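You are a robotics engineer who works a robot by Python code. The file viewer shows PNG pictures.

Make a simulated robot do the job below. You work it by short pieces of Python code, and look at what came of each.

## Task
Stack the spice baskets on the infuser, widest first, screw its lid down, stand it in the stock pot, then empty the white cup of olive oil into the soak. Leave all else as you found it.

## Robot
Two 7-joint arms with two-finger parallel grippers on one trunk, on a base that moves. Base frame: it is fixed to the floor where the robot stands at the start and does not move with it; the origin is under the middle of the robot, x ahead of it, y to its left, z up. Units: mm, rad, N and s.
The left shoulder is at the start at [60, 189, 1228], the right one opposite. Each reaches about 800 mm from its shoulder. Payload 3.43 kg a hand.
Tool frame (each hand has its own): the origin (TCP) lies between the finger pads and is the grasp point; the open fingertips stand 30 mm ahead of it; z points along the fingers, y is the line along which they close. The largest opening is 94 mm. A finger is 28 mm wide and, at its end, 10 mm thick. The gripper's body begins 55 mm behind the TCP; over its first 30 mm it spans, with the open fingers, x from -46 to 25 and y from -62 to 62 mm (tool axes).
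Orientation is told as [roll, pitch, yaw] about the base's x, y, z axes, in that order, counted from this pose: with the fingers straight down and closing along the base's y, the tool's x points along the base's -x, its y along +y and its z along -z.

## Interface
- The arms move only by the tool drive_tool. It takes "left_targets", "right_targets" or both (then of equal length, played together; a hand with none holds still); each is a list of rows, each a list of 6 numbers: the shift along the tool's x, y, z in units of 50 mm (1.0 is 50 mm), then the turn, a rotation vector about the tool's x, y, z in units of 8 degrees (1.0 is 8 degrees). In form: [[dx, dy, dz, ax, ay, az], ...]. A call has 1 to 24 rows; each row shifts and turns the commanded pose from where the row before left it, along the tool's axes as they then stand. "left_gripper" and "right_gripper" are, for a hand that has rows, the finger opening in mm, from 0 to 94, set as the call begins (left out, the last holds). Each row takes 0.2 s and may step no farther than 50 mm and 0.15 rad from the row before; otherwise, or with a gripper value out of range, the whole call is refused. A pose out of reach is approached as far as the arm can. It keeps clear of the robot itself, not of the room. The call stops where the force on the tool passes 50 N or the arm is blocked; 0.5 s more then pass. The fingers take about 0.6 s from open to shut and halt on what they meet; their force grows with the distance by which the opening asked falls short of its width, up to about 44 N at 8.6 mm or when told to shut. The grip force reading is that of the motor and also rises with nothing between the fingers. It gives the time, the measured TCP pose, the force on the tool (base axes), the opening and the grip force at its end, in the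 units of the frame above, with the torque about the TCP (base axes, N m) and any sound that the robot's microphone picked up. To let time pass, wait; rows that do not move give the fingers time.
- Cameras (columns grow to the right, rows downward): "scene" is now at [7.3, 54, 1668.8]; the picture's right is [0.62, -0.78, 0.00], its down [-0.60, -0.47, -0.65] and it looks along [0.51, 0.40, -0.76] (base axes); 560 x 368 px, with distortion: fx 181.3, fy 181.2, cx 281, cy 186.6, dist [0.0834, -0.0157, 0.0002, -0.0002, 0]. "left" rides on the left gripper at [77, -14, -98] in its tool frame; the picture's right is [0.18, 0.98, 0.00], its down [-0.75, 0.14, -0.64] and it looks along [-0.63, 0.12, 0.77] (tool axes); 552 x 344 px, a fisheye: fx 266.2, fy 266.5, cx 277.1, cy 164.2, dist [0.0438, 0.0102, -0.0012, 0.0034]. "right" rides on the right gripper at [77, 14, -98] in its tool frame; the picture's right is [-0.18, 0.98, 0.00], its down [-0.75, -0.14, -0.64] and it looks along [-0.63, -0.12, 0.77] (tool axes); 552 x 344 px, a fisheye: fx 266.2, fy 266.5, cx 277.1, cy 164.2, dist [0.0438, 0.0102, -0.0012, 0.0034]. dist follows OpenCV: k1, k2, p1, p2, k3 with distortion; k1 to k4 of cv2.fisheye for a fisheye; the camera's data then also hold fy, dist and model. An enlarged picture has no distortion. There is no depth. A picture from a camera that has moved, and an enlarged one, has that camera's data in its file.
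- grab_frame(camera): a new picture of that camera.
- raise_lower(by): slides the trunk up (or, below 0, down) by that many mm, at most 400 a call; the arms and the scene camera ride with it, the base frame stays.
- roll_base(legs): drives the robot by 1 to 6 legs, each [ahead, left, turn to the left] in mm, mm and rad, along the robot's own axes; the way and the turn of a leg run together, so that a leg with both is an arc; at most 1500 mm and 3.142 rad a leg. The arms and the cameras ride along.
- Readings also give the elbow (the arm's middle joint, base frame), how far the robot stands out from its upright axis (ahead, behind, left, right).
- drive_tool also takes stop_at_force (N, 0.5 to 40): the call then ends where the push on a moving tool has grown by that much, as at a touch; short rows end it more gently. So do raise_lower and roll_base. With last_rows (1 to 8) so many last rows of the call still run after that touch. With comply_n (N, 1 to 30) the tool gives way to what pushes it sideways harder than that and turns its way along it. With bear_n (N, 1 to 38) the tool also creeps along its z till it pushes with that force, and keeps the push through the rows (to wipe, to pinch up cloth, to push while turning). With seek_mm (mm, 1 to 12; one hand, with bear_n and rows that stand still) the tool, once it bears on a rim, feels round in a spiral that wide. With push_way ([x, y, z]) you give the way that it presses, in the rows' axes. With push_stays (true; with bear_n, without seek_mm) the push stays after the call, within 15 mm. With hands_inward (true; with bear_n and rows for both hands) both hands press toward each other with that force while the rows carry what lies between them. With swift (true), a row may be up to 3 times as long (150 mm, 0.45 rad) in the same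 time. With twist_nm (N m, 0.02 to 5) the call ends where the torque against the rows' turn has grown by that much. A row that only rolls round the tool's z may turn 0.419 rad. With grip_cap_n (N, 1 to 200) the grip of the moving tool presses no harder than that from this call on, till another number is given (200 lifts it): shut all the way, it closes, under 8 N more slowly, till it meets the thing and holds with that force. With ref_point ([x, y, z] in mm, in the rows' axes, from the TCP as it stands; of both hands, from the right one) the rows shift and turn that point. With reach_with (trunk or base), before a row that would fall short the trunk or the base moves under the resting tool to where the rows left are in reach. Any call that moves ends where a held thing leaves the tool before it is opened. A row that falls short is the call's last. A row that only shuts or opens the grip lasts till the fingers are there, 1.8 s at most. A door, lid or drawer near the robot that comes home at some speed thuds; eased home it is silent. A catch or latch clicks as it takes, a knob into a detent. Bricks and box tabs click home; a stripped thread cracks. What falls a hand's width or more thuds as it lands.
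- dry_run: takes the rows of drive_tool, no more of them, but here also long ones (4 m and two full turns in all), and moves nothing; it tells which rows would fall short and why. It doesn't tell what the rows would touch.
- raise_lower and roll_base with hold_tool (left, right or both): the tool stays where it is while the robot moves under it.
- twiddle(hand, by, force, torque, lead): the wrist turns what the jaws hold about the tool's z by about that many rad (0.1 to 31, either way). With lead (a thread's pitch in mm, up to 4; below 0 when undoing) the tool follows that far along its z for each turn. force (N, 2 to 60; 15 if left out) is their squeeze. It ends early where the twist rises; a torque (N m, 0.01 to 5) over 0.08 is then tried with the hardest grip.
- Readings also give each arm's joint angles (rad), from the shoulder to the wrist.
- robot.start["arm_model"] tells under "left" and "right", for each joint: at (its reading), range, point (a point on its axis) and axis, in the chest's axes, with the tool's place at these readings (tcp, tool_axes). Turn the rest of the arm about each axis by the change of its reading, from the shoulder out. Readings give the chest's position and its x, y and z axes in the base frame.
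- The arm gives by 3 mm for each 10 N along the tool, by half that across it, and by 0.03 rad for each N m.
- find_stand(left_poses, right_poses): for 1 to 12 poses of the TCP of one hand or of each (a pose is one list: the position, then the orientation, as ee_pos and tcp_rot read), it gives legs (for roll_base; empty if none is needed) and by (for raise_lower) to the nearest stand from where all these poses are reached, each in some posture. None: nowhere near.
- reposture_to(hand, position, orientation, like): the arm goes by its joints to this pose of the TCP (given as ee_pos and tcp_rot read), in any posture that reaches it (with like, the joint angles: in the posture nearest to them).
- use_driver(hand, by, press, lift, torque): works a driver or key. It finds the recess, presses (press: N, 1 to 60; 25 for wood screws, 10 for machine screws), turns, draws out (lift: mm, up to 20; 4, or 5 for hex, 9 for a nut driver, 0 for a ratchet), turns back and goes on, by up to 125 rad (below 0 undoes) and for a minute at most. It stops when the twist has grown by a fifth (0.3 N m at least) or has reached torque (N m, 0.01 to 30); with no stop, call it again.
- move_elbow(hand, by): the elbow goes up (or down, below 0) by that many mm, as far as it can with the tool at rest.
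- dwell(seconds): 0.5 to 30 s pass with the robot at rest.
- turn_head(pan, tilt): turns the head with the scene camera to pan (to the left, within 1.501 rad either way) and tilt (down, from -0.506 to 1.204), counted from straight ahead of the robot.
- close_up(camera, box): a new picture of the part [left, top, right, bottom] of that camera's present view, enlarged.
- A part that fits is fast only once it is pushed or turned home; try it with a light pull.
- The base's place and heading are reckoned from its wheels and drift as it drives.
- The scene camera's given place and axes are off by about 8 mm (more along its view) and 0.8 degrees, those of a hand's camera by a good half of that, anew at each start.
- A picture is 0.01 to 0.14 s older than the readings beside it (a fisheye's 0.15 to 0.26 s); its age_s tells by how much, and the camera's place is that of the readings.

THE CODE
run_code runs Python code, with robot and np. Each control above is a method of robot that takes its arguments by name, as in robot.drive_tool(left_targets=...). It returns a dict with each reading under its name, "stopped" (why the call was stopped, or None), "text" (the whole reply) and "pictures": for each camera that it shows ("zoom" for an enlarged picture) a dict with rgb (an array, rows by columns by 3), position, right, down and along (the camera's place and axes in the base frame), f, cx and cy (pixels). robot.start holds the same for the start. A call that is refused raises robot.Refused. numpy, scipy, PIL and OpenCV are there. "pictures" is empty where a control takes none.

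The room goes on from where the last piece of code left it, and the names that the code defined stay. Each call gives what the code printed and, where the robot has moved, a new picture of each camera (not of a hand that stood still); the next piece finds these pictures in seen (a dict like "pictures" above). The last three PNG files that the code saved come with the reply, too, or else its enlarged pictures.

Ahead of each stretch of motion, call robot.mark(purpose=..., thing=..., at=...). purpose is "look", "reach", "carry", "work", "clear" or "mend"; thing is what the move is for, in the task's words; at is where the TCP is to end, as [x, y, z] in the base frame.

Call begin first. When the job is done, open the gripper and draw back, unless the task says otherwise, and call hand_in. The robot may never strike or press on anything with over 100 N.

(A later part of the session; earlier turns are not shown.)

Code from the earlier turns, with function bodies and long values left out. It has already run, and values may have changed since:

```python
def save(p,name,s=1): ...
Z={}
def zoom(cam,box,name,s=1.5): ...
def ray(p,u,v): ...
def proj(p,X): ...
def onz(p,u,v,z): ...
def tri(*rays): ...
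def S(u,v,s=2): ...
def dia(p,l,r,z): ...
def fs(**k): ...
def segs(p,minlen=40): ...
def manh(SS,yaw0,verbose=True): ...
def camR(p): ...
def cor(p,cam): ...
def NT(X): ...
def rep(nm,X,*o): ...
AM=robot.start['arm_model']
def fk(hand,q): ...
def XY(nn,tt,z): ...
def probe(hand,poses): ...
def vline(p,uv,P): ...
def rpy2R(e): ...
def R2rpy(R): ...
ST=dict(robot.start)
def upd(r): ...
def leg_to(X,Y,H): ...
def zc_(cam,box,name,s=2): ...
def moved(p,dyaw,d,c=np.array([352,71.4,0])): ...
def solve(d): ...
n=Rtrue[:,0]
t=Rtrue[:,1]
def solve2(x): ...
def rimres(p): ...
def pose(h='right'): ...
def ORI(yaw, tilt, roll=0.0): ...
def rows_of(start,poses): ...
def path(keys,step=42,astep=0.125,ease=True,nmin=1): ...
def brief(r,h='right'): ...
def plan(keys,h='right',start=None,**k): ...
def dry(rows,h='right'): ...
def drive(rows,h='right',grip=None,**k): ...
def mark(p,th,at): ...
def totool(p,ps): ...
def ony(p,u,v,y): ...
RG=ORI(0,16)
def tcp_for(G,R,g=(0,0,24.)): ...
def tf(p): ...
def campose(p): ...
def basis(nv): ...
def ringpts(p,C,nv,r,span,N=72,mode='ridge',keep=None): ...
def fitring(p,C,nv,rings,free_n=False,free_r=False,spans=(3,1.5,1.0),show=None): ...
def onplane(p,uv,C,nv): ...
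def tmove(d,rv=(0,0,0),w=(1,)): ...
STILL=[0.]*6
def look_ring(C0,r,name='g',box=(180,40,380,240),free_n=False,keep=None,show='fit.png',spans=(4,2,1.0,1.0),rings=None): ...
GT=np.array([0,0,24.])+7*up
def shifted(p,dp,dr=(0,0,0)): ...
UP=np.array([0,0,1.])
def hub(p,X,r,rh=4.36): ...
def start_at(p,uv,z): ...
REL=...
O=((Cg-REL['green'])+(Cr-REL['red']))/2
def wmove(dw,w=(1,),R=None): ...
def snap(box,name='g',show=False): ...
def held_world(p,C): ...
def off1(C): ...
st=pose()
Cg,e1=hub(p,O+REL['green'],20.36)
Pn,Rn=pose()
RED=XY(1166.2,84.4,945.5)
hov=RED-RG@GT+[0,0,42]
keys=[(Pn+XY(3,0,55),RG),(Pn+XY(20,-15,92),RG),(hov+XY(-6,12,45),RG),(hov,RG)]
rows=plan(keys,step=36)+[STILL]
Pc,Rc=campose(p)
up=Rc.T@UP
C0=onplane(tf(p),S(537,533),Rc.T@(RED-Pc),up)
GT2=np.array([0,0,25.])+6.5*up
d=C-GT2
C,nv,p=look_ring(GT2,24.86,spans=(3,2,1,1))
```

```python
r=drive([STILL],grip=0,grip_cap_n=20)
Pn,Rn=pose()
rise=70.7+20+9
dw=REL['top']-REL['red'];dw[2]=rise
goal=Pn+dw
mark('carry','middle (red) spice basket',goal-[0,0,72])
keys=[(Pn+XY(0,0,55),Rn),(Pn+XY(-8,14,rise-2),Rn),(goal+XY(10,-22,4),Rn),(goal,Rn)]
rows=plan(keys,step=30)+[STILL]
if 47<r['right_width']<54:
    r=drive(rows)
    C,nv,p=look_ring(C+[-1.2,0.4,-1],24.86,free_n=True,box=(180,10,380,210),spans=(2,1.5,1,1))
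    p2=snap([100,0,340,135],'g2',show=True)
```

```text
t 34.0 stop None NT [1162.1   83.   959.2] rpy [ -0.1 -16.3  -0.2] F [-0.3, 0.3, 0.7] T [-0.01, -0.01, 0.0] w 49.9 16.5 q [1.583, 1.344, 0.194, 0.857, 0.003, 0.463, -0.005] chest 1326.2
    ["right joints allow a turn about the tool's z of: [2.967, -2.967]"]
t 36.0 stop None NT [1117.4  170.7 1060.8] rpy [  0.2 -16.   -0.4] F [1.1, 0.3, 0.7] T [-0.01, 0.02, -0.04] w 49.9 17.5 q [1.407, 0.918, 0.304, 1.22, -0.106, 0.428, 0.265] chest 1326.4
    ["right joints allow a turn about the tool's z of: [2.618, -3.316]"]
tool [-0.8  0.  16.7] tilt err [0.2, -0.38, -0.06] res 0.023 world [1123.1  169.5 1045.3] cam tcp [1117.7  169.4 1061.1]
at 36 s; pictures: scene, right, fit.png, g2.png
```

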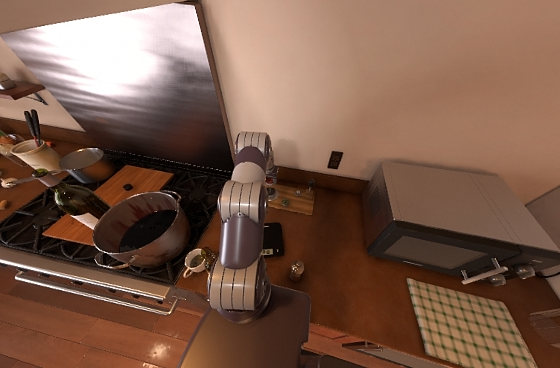

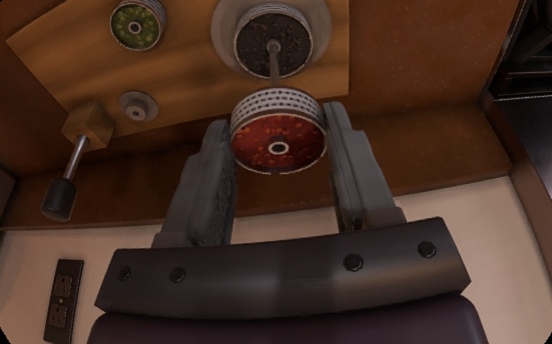

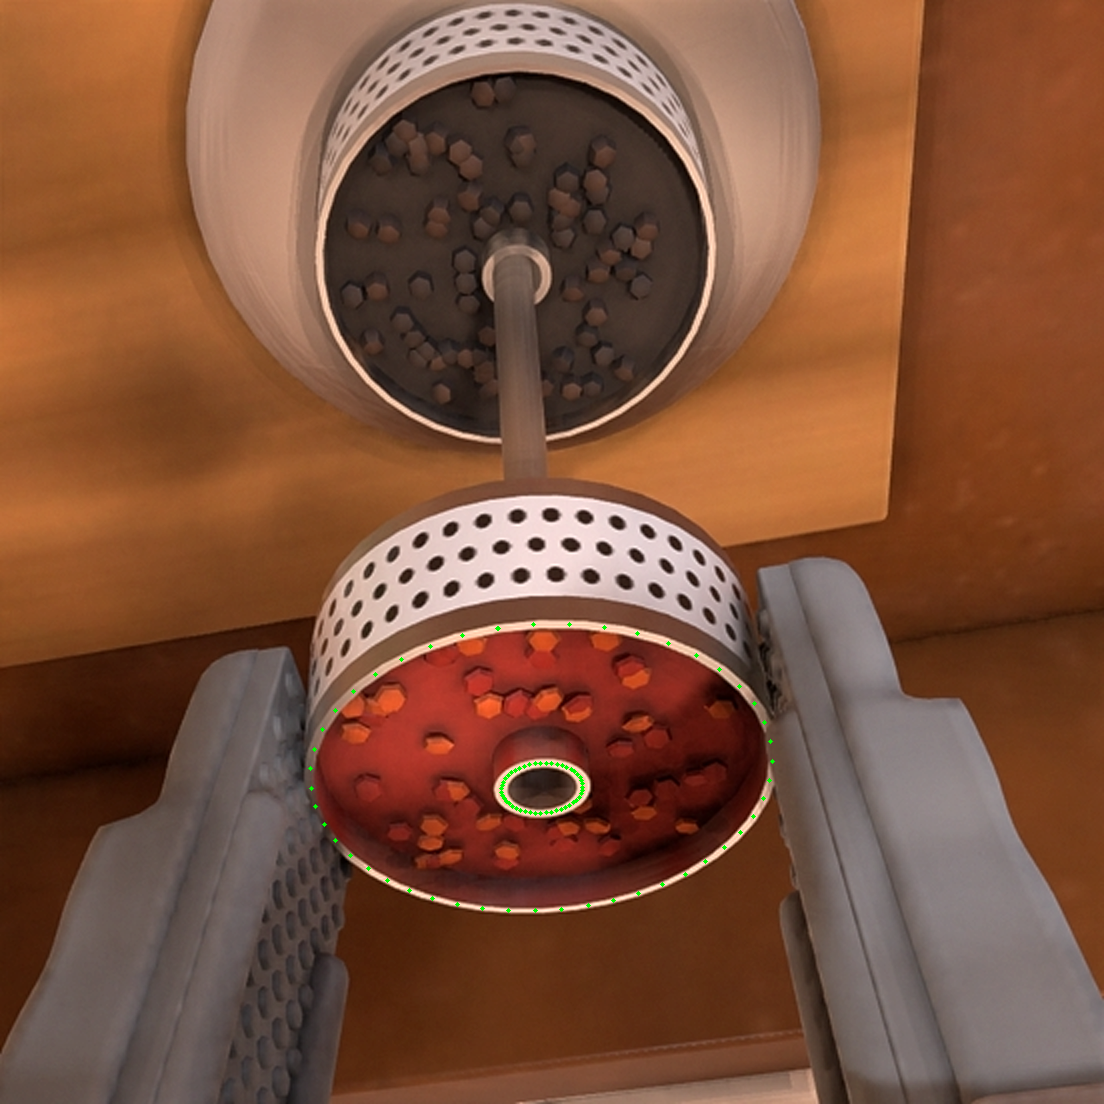

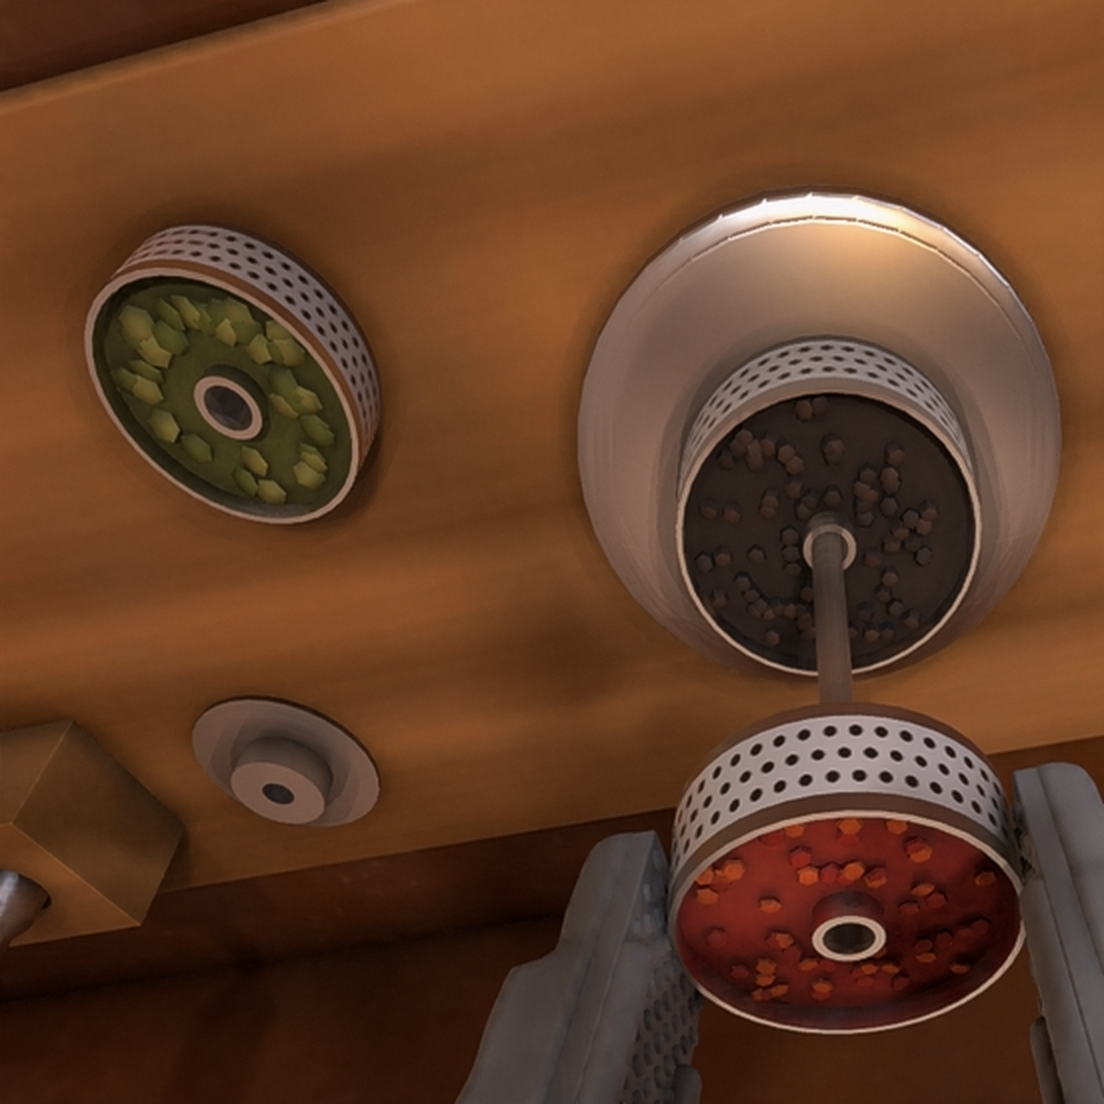

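```python
Ck,e=hub(p2,start_at(p2,(829,548),958),29.3);Cg,e2=hub(p2,start_at(p2,(228,408),950.5),20.36)
Bw=held_world(p2,C)
print('black',NT(Ck),e,'from green',NT(Cg-REL['green']+REL['top']+XY(-.1,.4,0)),e2,'held',NT(Bw))
tip=(Cg-REL['green']+REL['top']+XY(-.1,.4,0));tip[:2]=(tip[:2]+Ck[:2])/2
d=tip-(Bw-20*UP);print('tip-bore',NT(d),'to seat',Ck[2]-(Bw[2]-20))
if np.linalg.norm(d[:2])<1.2:
    drop=Ck[2]-(Bw[2]-20)
    rows=wmove([d[0],d[1],-4])+wmove([0,0,drop+4-0.5],w=(1,2,3,3,2,1))
    r=drive(rows,stop_at_force=5)
    p=snap([180,40,380,240],show=True)
```

```text
black [1124.6  171.   954.5] 0.03290168572165397 from green [1125.   171.6 1018.8] 0.02557829437221315 held [1125.5  169.4 1050.5]
tip-bore [ -0.7   1.9 -11.6] to seat -75.94989907213676
at 36 s; pictures: none, as the robot has not moved
```

```python
r=drive(wmove([d[0],d[1],-7])+[STILL])
def off2(C,Ck,rk,htip):
    p=snap([190,0,360,150],show=True)
    Ck,e=hub(p,Ck,rk);Bw=held_world(p,C);d=Ck+[0,0,htip]-(Bw-20*UP);print('tip-bore',NT(d),round(e,3));return d,Ck
d,Ck=off2(C,Ck,29.3,64)
if np.linalg.norm(d[:2])<1.3:
    drop=d[2]-64
    rows=wmove([d[0],d[1],-3])+wmove([0,0,drop+3-0.5],w=(1,2,3,3,2,1))
    r=drive(rows,stop_at_force=5)
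    p=snap([180,40,380,240],show=True)
```

```text
t 36.7 stop None NT [1117.3  170.5 1053.5] rpy [  0.2 -16.   -0.4] F [0.5, -0.3, -0.7] T [0.01, -0.01, -0.01] w 49.9 17.0 q [1.405, 0.937, 0.295, 1.222, -0.112, 0.415, 0.274] chest 1326.5
    ["right joints allow a turn about the tool's z of: [2.618, -3.316]"]
tip-bore [ 1.1 -0.6 -3.9] 0.048
t 37.9 stop stopped in row 3 (right hand): the force on the tool changed by as much as was asked; the commanded pose now lies on the row's line, as far along as the tool got NT [1119.   171.3 1049.2] rpy [  0.2 -16.   -0.4] F [0.2, 0.0, -1.0] T [-0.01, 0.0, 0.04] w 49.9 17.8 q [1.403, 0.956, 0.293, 1.206, -0.112, 0.414, 0.276] chest 1326.6
    ["right joints allow a turn about the tool's z of: [2.618, -3.142]", "stopped in row 3 (right hand): the force on the tool changed by as much as was asked; the commanded pose now lies on the row's line, as far along as the tool got"]
at 38 s; pictures: scene, right, g.png
```

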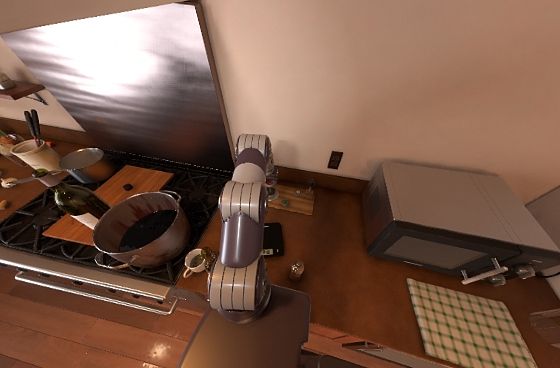

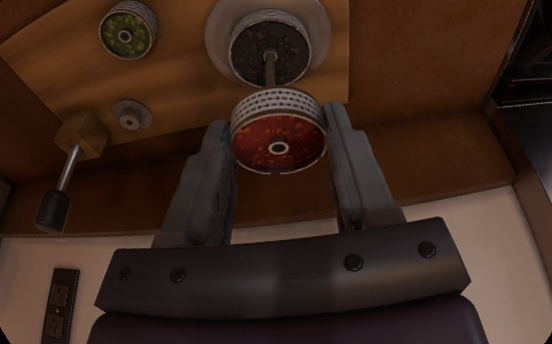

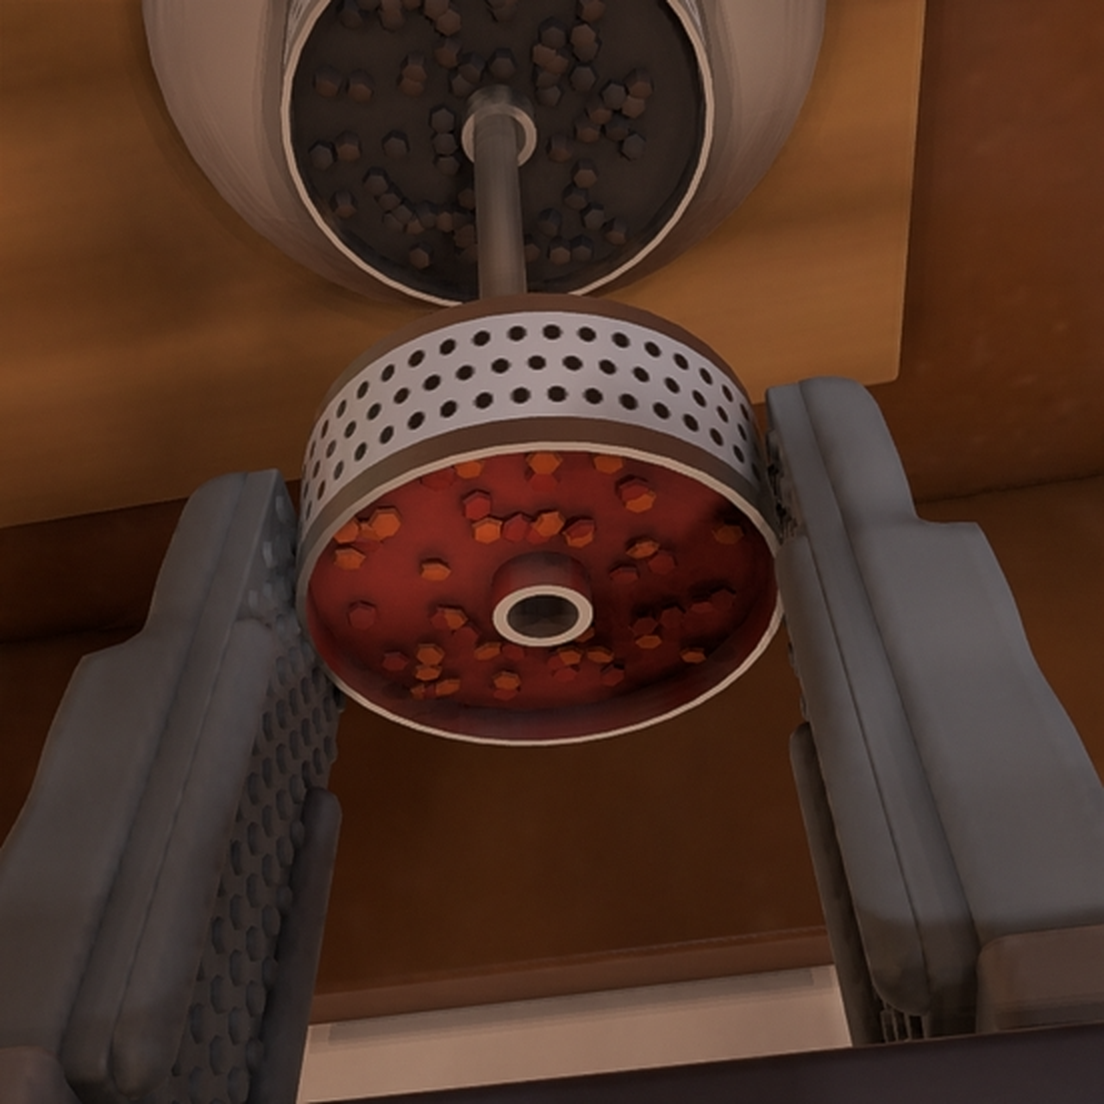

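```python
Cn,nvn,p=look_ring(C,24.86,free_n=True,box=(200,70,360,200),spans=(1.5,1,1),show=None)
d,Ck=off2(Cn,Ck,29.3,64)
p=Z['g']
Ck2,nk,rs,e=fitring(p,Ck,UP,[(29.3,0,'ridge')],free_n=True,spans=(1,1),show='fit.png');print(NT(Ck2),np.degrees([nk@n,nk@t]),e)
Rc=campose(p)[1];nw=Rc@nvn;print('held axis',np.degrees([nw@n,nw@t]))
p2=snap([100,0,340,135],'g2');Cg,e2=hub(p2,Cg,20.36);print(NT(Cg-REL['green']+REL['top']+XY(-.1,.4,0)-held_world(p2,Cn)+20*UP),e2)
save(p,'g.png',2)
```

```text
tool [-1.   0.1 17. ] tilt err [0.28, -0.33, -0.08] res 0.02 world [1124.3  171.5 1033.1] cam tcp [1118.6  171.4 1049.2]
tip-bore [-1.6 -1.3  0.9] 0.068
[1125.   170.1  955.3] [ 0.3 -0.1] 0.03493128822170277
held axis [-0.3 -0.3]
[-1.7 -1.1  1.8] 0.02912808220449925
at 38 s; pictures: fit.png, g.png
```

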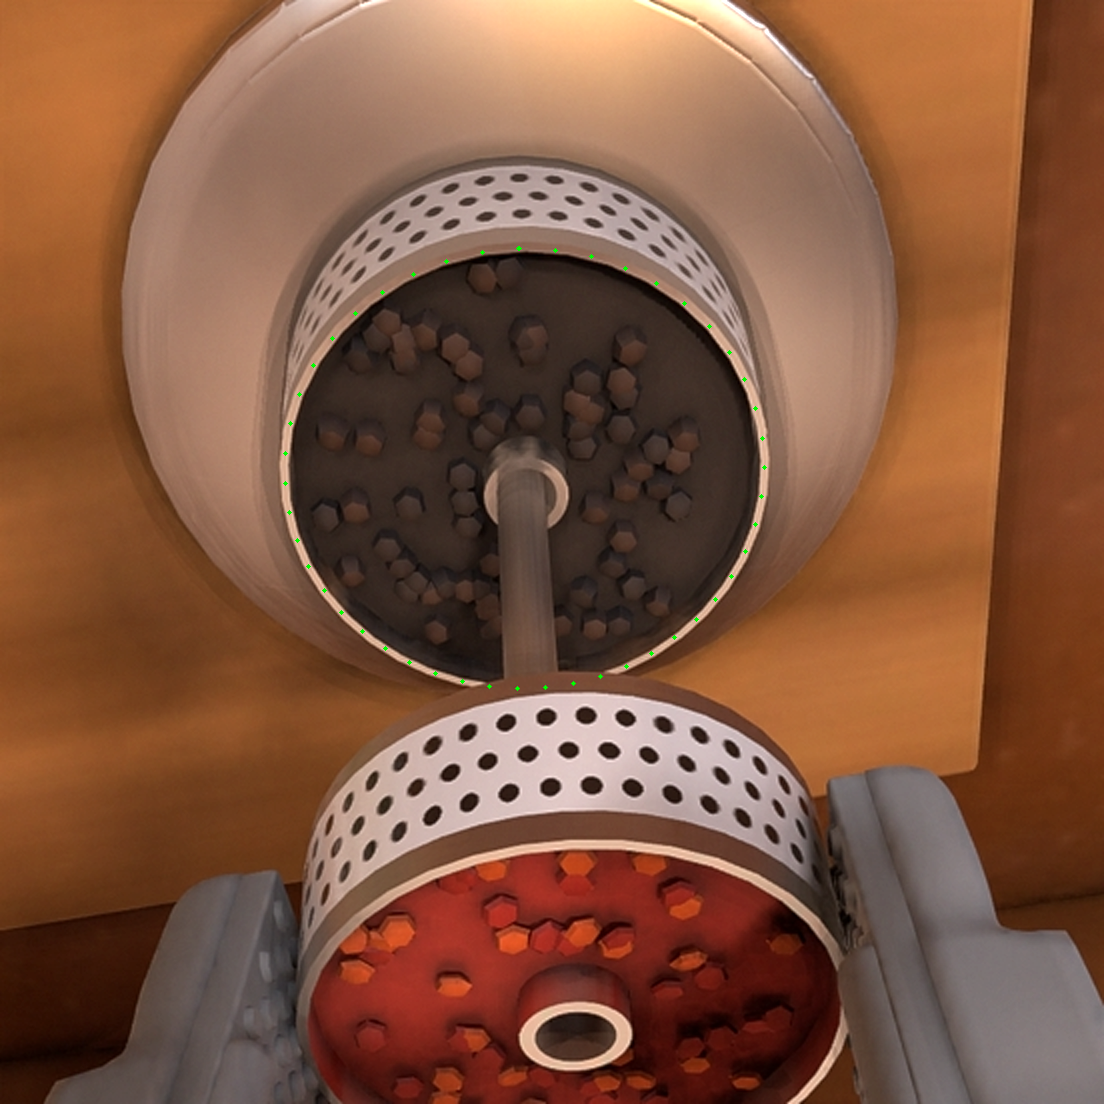

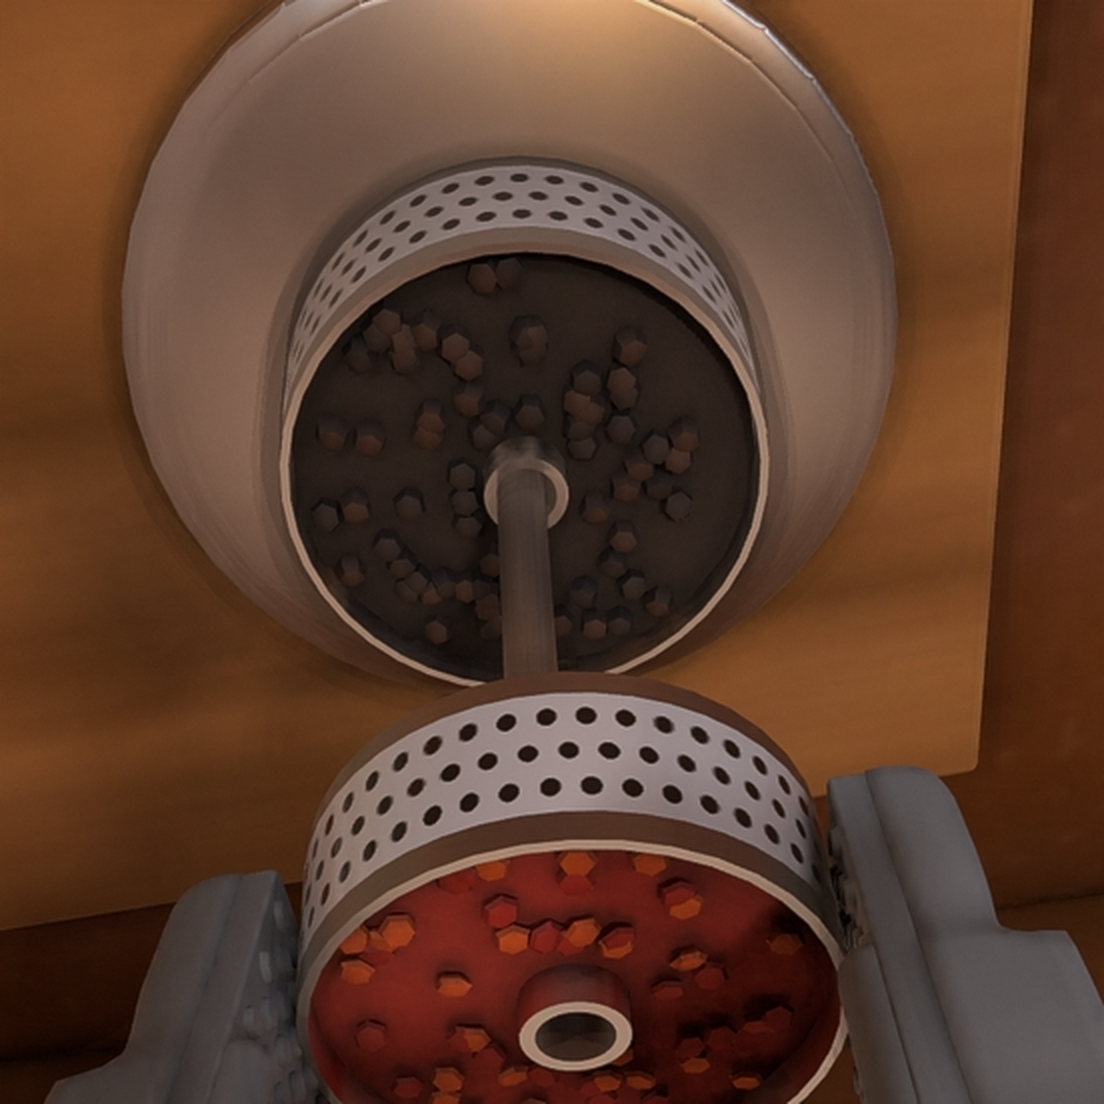

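```python
r=drive(wmove(XY(-1.6,-1.2,0.3))+[STILL])
C=Cn
d,Ck=off2(C,Ck,29.3,64)
if np.linalg.norm(d[:2])<1.5:
    drop=d[2]-64
    rows=wmove([d[0]*.5,d[1]*.5,-3])+wmove([0,0,drop+3-0.5],w=(1,2,3,3,2,1))
    r=drive(rows,stop_at_force=5)
    p=snap([180,40,380,240],show=True)
```

```text
t 38.4 stop None NT [1116.9  169.8 1048.5] rpy [  0.2 -16.   -0.4] F [-0.8, -0.4, -0.7] T [0.0, -0.02, 0.03] w 49.9 17.3 q [1.407, 0.949, 0.297, 1.215, -0.112, 0.407, 0.272] chest 1326.6
    ["right joints allow a turn about the tool's z of: [2.618, -3.142]"]
tip-bore [-0.3 -0.3  1.5] 0.066
t 41.4 stop None NT [1115.9  169.3  985.7] rpy [  0.2 -16.   -0.4] F [0.3, 1.2, -1.0] T [0.02, 0.02, 0.02] w 49.9 17.2 q [1.408, 1.107, 0.314, 1.115, -0.133, 0.332, 0.295] chest 1326.6
    ["right joints allow a turn about the tool's z of: [2.618, -3.316]"]
at 41 s; pictures: scene, right, g.png
```

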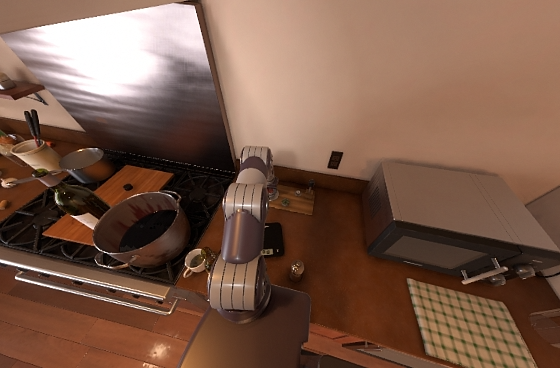

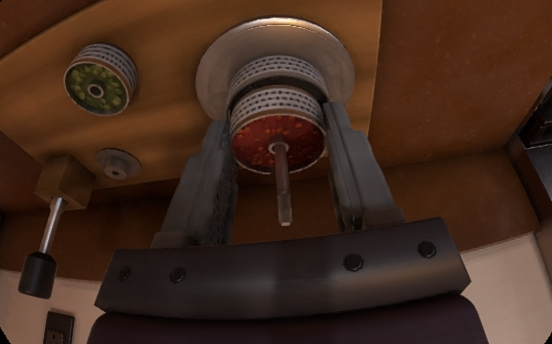

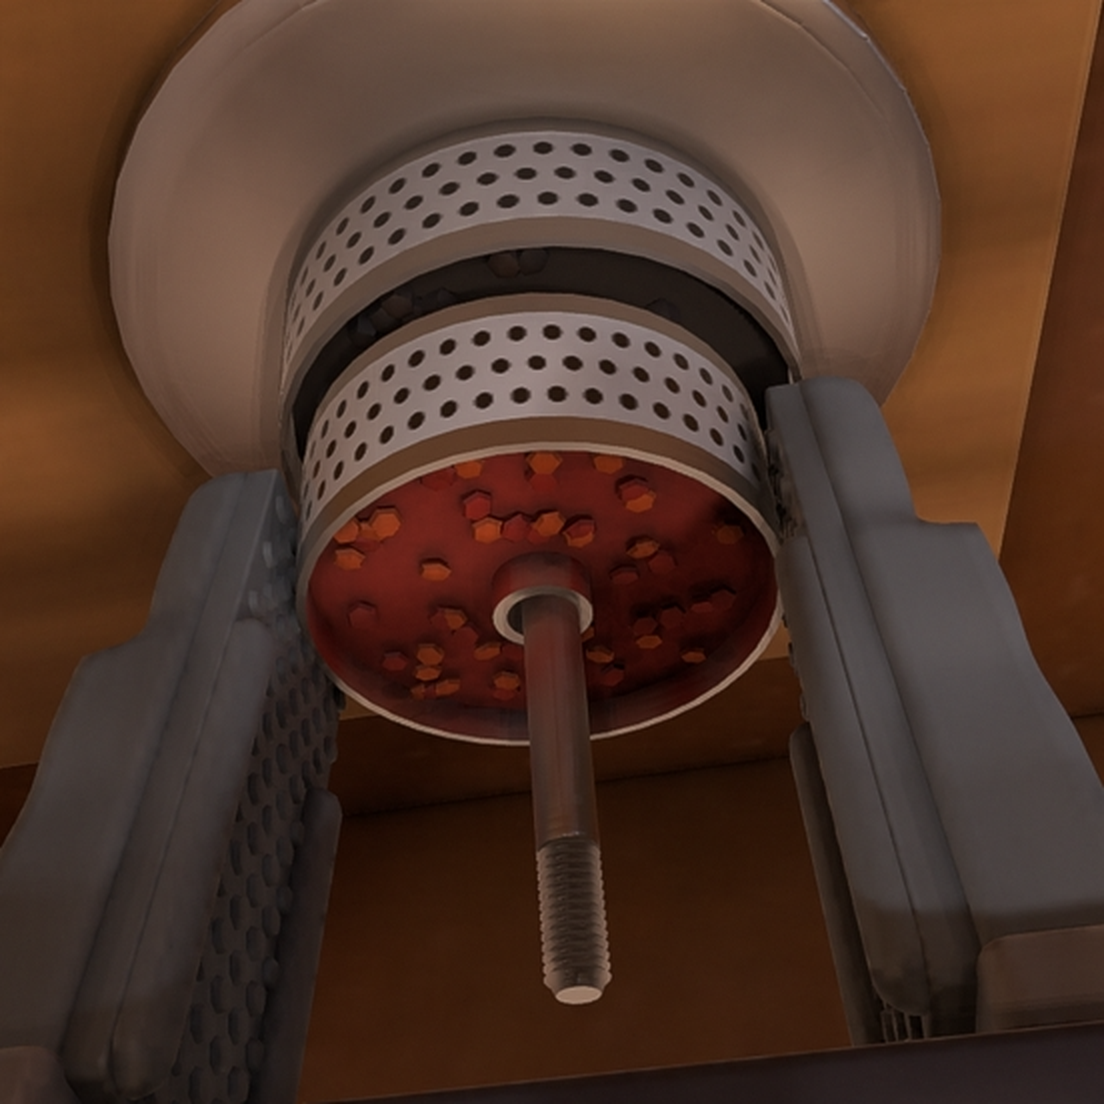

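```python
Pn,Rn=pose()
GREEN=XY(1077.8,71.7,944.5)
mark('clear','middle (red) spice basket',Pn+[0,0,70])
r=drive([STILL],grip=62)
mark('reach','narrowest (green) spice basket',GREEN-RG@GT2)
hov=GREEN-RG@GT2+[0,0,40]
keys=[(Pn+XY(-8,0,42),RG),(Pn+XY(-28,-14,70),RG),(hov+XY(3,22,40),RG),(hov,RG)]
rows=plan(keys,step=36)+[STILL]
r=drive(rows,grip=58)
p=snap([180,10,380,210]);Pc,Rc=campose(p);up=Rc.T@UP
C,nv,p=look_ring(Rc.T@(GREEN-Pc),20.36,box=(180,10,380,210),spans=(5,3,2,1,1))
```

```text
t 42.0 stop None NT [1116.7  167.7  986. ] rpy [  0.2 -16.   -0.4] F [-0.5, -0.5, -0.2] T [-0.02, -0.01, -0.02] w 62.2 0.0 q [1.41, 1.107, 0.312, 1.114, -0.131, 0.335, 0.291] chest 1326.6
    ["right joints allow a turn about the tool's z of: [2.618, -3.316]"]
t 43.8 stop None NT [1071.4   72.5 1001.6] rpy [ -0.3 -16.    0.4] F [-0.2, 0.4, 0.2] T [-0.01, 0.02, 0.01] w 57.7 0.0 q [1.609, 0.897, 0.431, 1.367, 0.037, 0.168, -0.073] chest 1326.6
    ["right joints allow a turn about the tool's z of: [3.142, -2.793]"]
tool [10.6 -1.6 61.4] tilt err [0.0, 0.0, 0.0] res 0.023 world [1079.2   71.1  941.3] cam tcp [1072.4   73.  1003.3]
at 44 s; pictures: scene, right, fit.png
```

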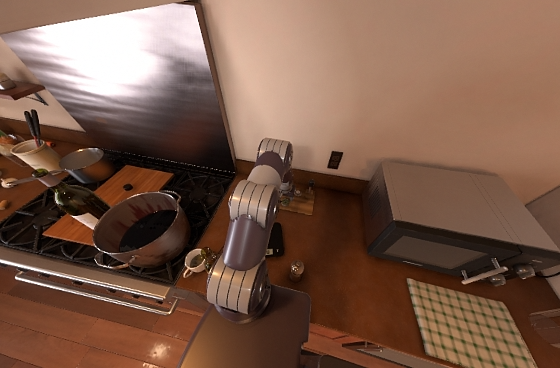

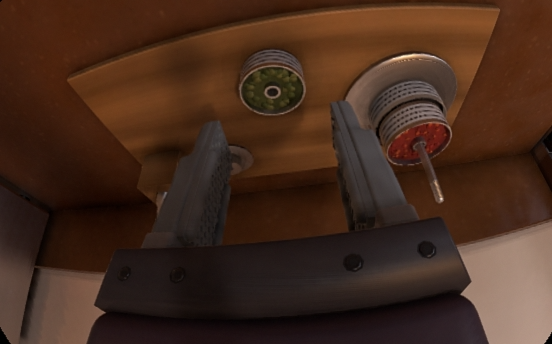

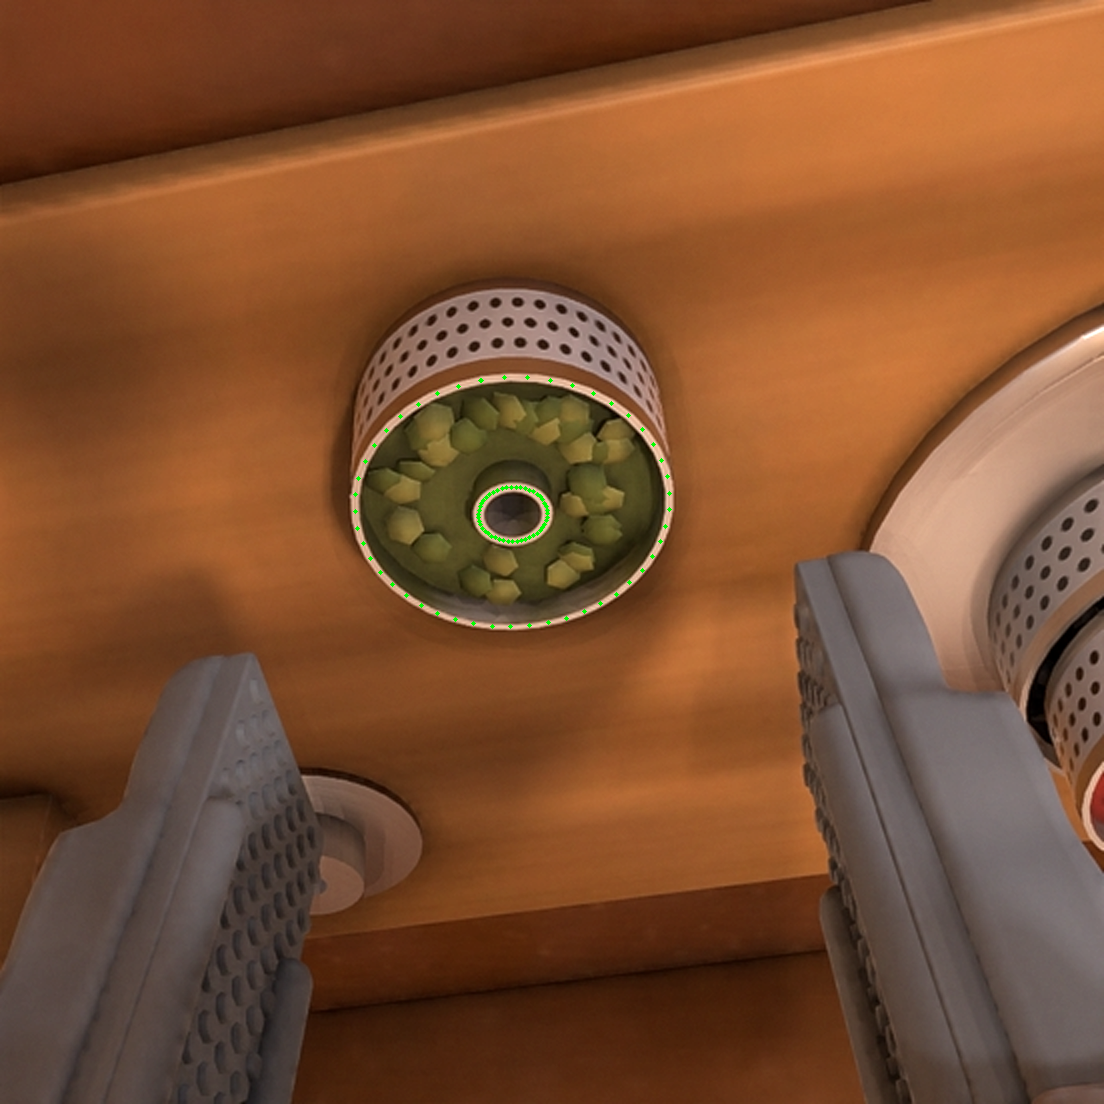

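```python
d=C-GT2-[0,0,1.0]
r=drive(tmove(d,w=(2,3,2,1)),grip=54)
C,nv,p=look_ring(GT2,20.36,spans=(3,2,1,1),show=None)
if abs(C[0]+1.8)<5 and abs(C[1])<3 and abs(C[2]-19)<4:
    r=drive([STILL],grip=0,grip_cap_n=20)
    Pn,Rn=pose()
    rise=70.7+20+7
    dw=REL['top']-REL['green'];dw[2]=rise
    goal=Pn+dw
    mark('carry','narrowest (green) spice basket',goal-[0,0,50])
    keys=[(Pn+XY(2,4,55),Rn),(Pn+XY(12,24,rise-2),Rn),(goal+XY(-10,-22,4),Rn),(goal,Rn)]
    rows=plan(keys,step=30)+[STILL]
    if 38<r['right_width']<45:
        r=drive(rows)
        C,nv,p=look_ring(C*[1,0,1]+[-.5,0,-.6],20.36,free_n=True,box=(180,10,380,210),spans=(2,1.5,1,1))
```

```text
t 45.1 stop None NT [1070.2   69.5  958.1] rpy [ -0.3 -15.9   0.4] F [0.1, -0.7, -0.2] T [0.0, 0.01, 0.05] w 54.2 0.2 q [1.614, 1.021, 0.44, 1.281, 0.058, 0.122, -0.099] chest 1326.6
    ["right joints allow a turn about the tool's z of: [3.316, -2.793]"]
tool [ 2.4  0.7 11.8] tilt err [0.0, 0.0, 0.0] res 0.422 world [1070.4   69.9  946.1] cam tcp [1069.5   69.3  958.2]
at 45 s; pictures: scene, right, 155_zoom.png
```

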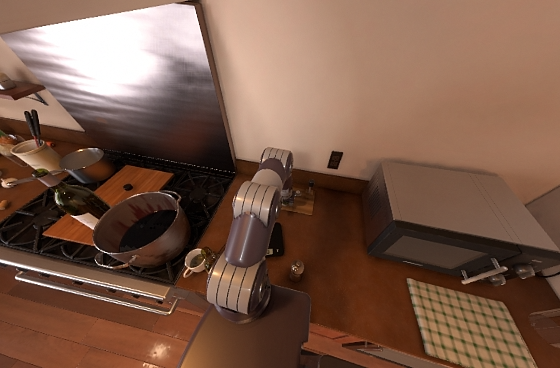

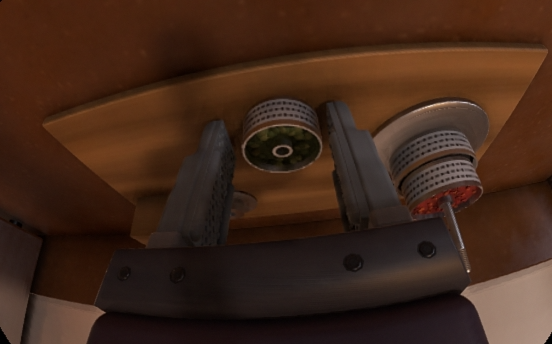

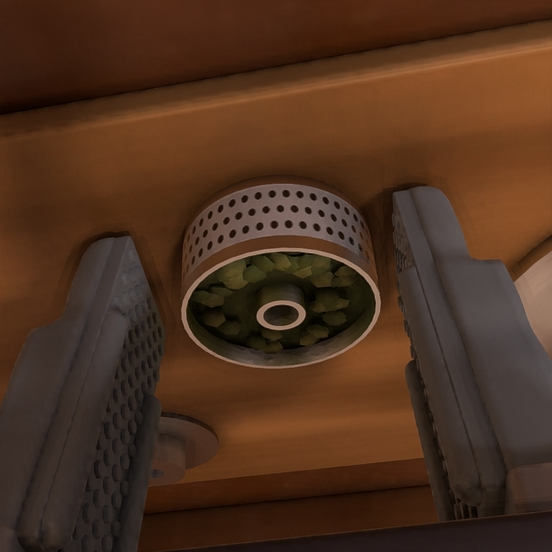

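```python
Pc,Rc=campose(p);up=Rc.T@UP
C,nv,p=look_ring(onplane(tf(p),(281,314),GT2,up),20.36,spans=(2,1.5,1,1),show=None)
if abs(C[0]+1.8)<5 and abs(C[1])<3 and abs(C[2]-19)<4:
    r=drive([STILL],grip=0,grip_cap_n=20)
    Pn,Rn=pose()
    rise=70.7+20+7
    dw=REL['top']-REL['green'];dw[2]=rise
    goal=Pn+dw+XY(0,C[1],0)
    mark('carry','narrowest (green) spice basket',goal-[0,0,50])
    keys=[(Pn+XY(2,4,55),Rn),(Pn+XY(12,24,rise-2),Rn),(goal+XY(-10,-22,4),Rn),(goal,Rn)]
    rows=plan(keys,step=30)+[STILL]
    if 38<r['right_width']<45:
        r=drive(rows)
        C,nv,p=look_ring(C*[1,0,1]+[-.5,0,-.6],20.36,free_n=True,box=(180,10,380,210),spans=(2,1.5,1,1))
```

```text
tool [-3.   1.8 16.5] tilt err [0.0, 0.0, 0.0] res 0.026 world [1076.9   71.   943.1] cam tcp [1069.5   69.3  958.2]
t 46.2 stop None NT [1070.1   69.5  958.3] rpy [ -0.3 -16.    0.4] F [0.5, 0.8, 0.4] T [0.01, 0.0, 0.01] w 41.2 16.1 q [1.614, 1.018, 0.443, 1.283, 0.07, 0.117, -0.112] chest 1326.6
    ["right joints allow a turn about the tool's z of: [3.316, -2.793]"]
t 48.2 stop None NT [1119.9  171.3 1056.9] rpy [ -0.3 -16.    0.4] F [-0.3, -0.2, -0.8] T [-0.04, 0.03, -0.03] w 41.2 16.4 q [1.403, 0.929, 0.309, 1.204, -0.126, 0.424, 0.276] chest 1326.6
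    ["right joints allow a turn about the tool's z of: [2.618, -3.142]"]
tool [-3.8  0.  16.7] tilt err [0.18, 0.08, -0.05] res 0.022 world [1127.3  171.  1042.7] cam tcp [1119.   171.1 1057.8]
at 48 s; pictures: scene, right, fit.png
```

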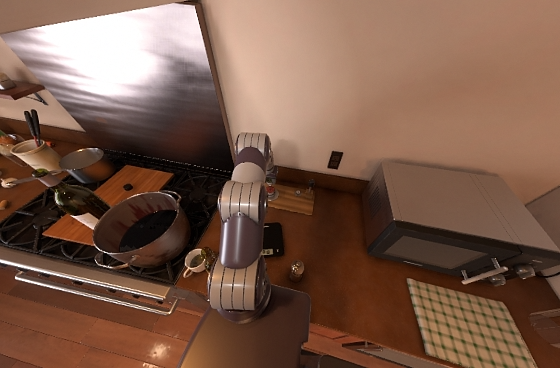

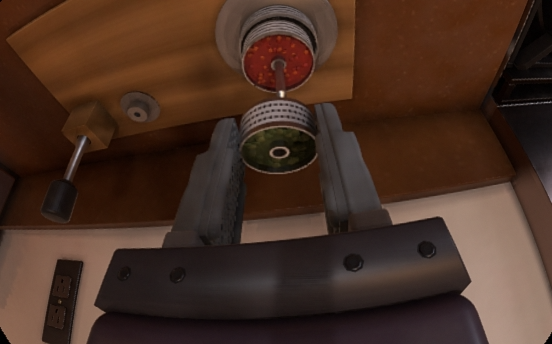

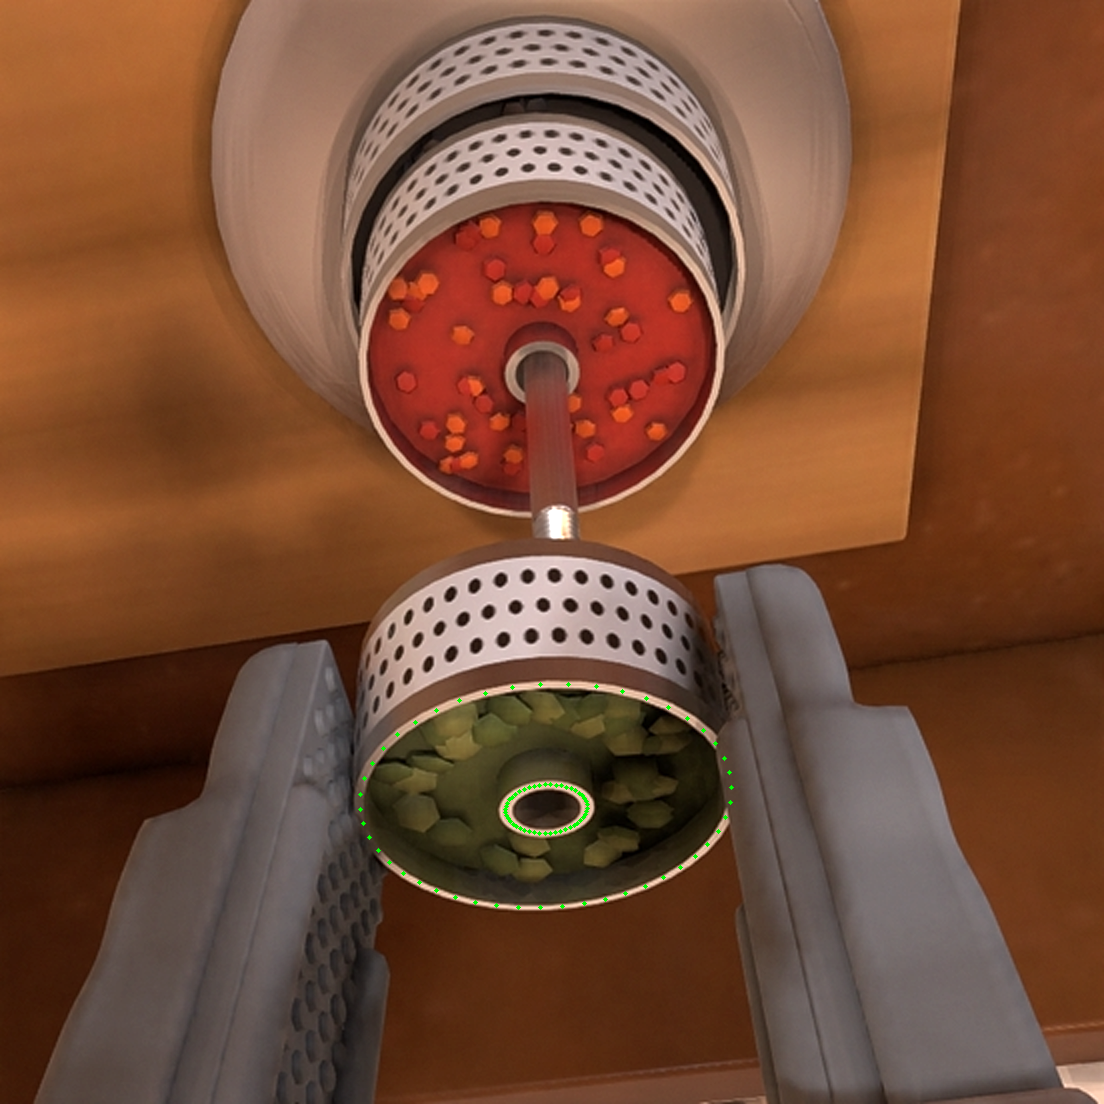

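```python
Ck,e=hub(p,start_at(p,(542,372),976),24.86);print(NT(Ck),e)
o,dd=ray(p,*S(555,490));X,e=tri((o,dd),(Ck,UP));q=o+dd*((X-o)@dd);dpost=(q-Ck)*[1,1,0];print('post rel red',NT(dpost))
Bw=held_world(p,C);d=Ck+dpost+[0,0,44]-(Bw-20*UP);print(NT(d))
r=drive(wmove([d[0],d[1],d[2]+3.5])+[STILL])
d,Ck=off2(C,Ck,24.86,44);d=d+dpost;print(NT(d))
```

```text
[1126.4  174.4  975.5] 0.03565496135187374
post rel red [0.1 0.6 0. ]
[-3.2  4.  -8.4]
t 49.0 stop None NT [1114.7  175.1 1052.3] rpy [ -0.3 -16.    0.4] F [-0.3, -0.1, 0.3] T [-0.02, 0.0, -0.01] w 41.2 16.8 q [1.393, 0.925, 0.321, 1.216, -0.136, 0.405, 0.298] chest 1326.6
    ["right joints allow a turn about the tool's z of: [2.618, -3.316]"]
tip-bore [-5.1 -0.5  4.3] 0.313
[-5.1  0.1  4.3]
at 49 s; pictures: scene, right, g.png
```

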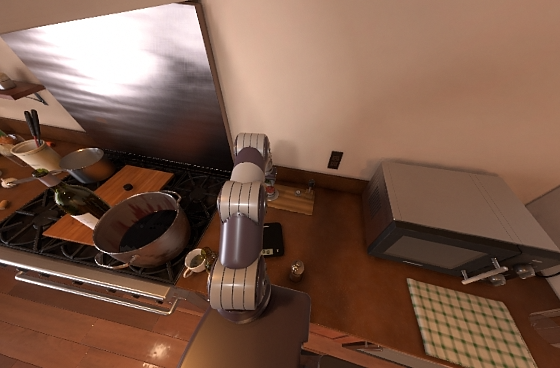

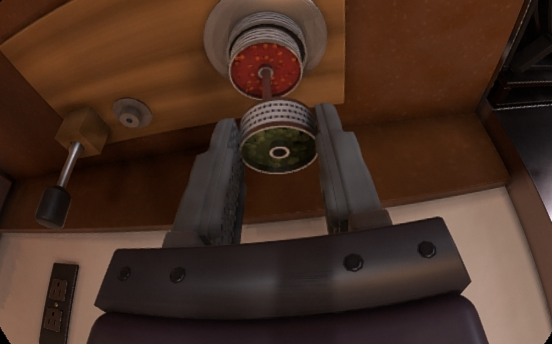

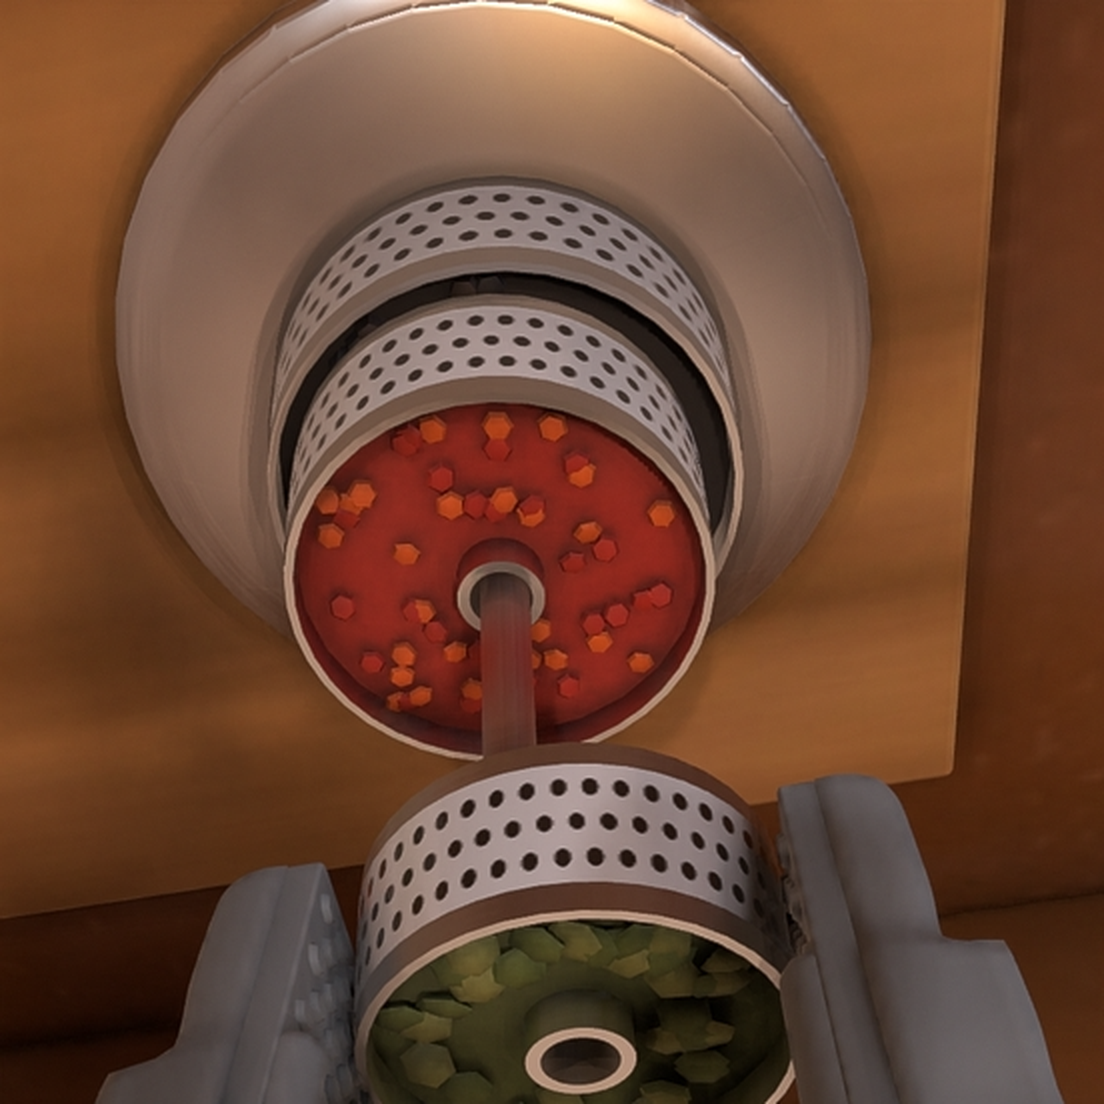

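```python
def rfit(p,C0,nv,r,free_n=False,show=None,hubr=True):
    best=None;v=C0-p['position'];v/=np.linalg.norm(v)
    rings=[(r,0,'ridge')]+([(4.36,0,'ridge')] if hubr else [])
    for dv in (0,-3,3,-6,6):
        for sp in ((1.5,1,1),(3,1.5,1,1)):
            try: o=fitring(p,C0+v*dv,nv,rings,free_n=free_n,spans=sp)
            except Exception: continue
            if best is None or o[3]<best[3]: best=o
            if best[3]<0.035: break
        if best is not None and best[3]<0.035: break
    return fitring(p,best[0],best[1],rings,free_n=free_n,spans=(1,),show=show)
p=Z['g']
Ck,_,_,e=rfit(p,start_at(p,(501,597),976),UP,24.86,show='fit.png');print(NT(Ck),e)
o,dd=ray(p,*S(509,740));X,e=tri((o,dd),(Ck,UP));q=o+dd*((X-o)@dd);dpost=(q-Ck)*[1,1,0];print('post rel red',NT(dpost))
Bw=held_world(p,C);d=Ck+dpost+[0,0,44]-(Bw-20*UP);print(NT(d))
```

```text
[1123.6  169.3  975.3] 0.07526341634747524
post rel red [0.1 0.4 0. ]
[-1.5 -5.5 -3.9]
at 49 s; pictures: fit.png
```

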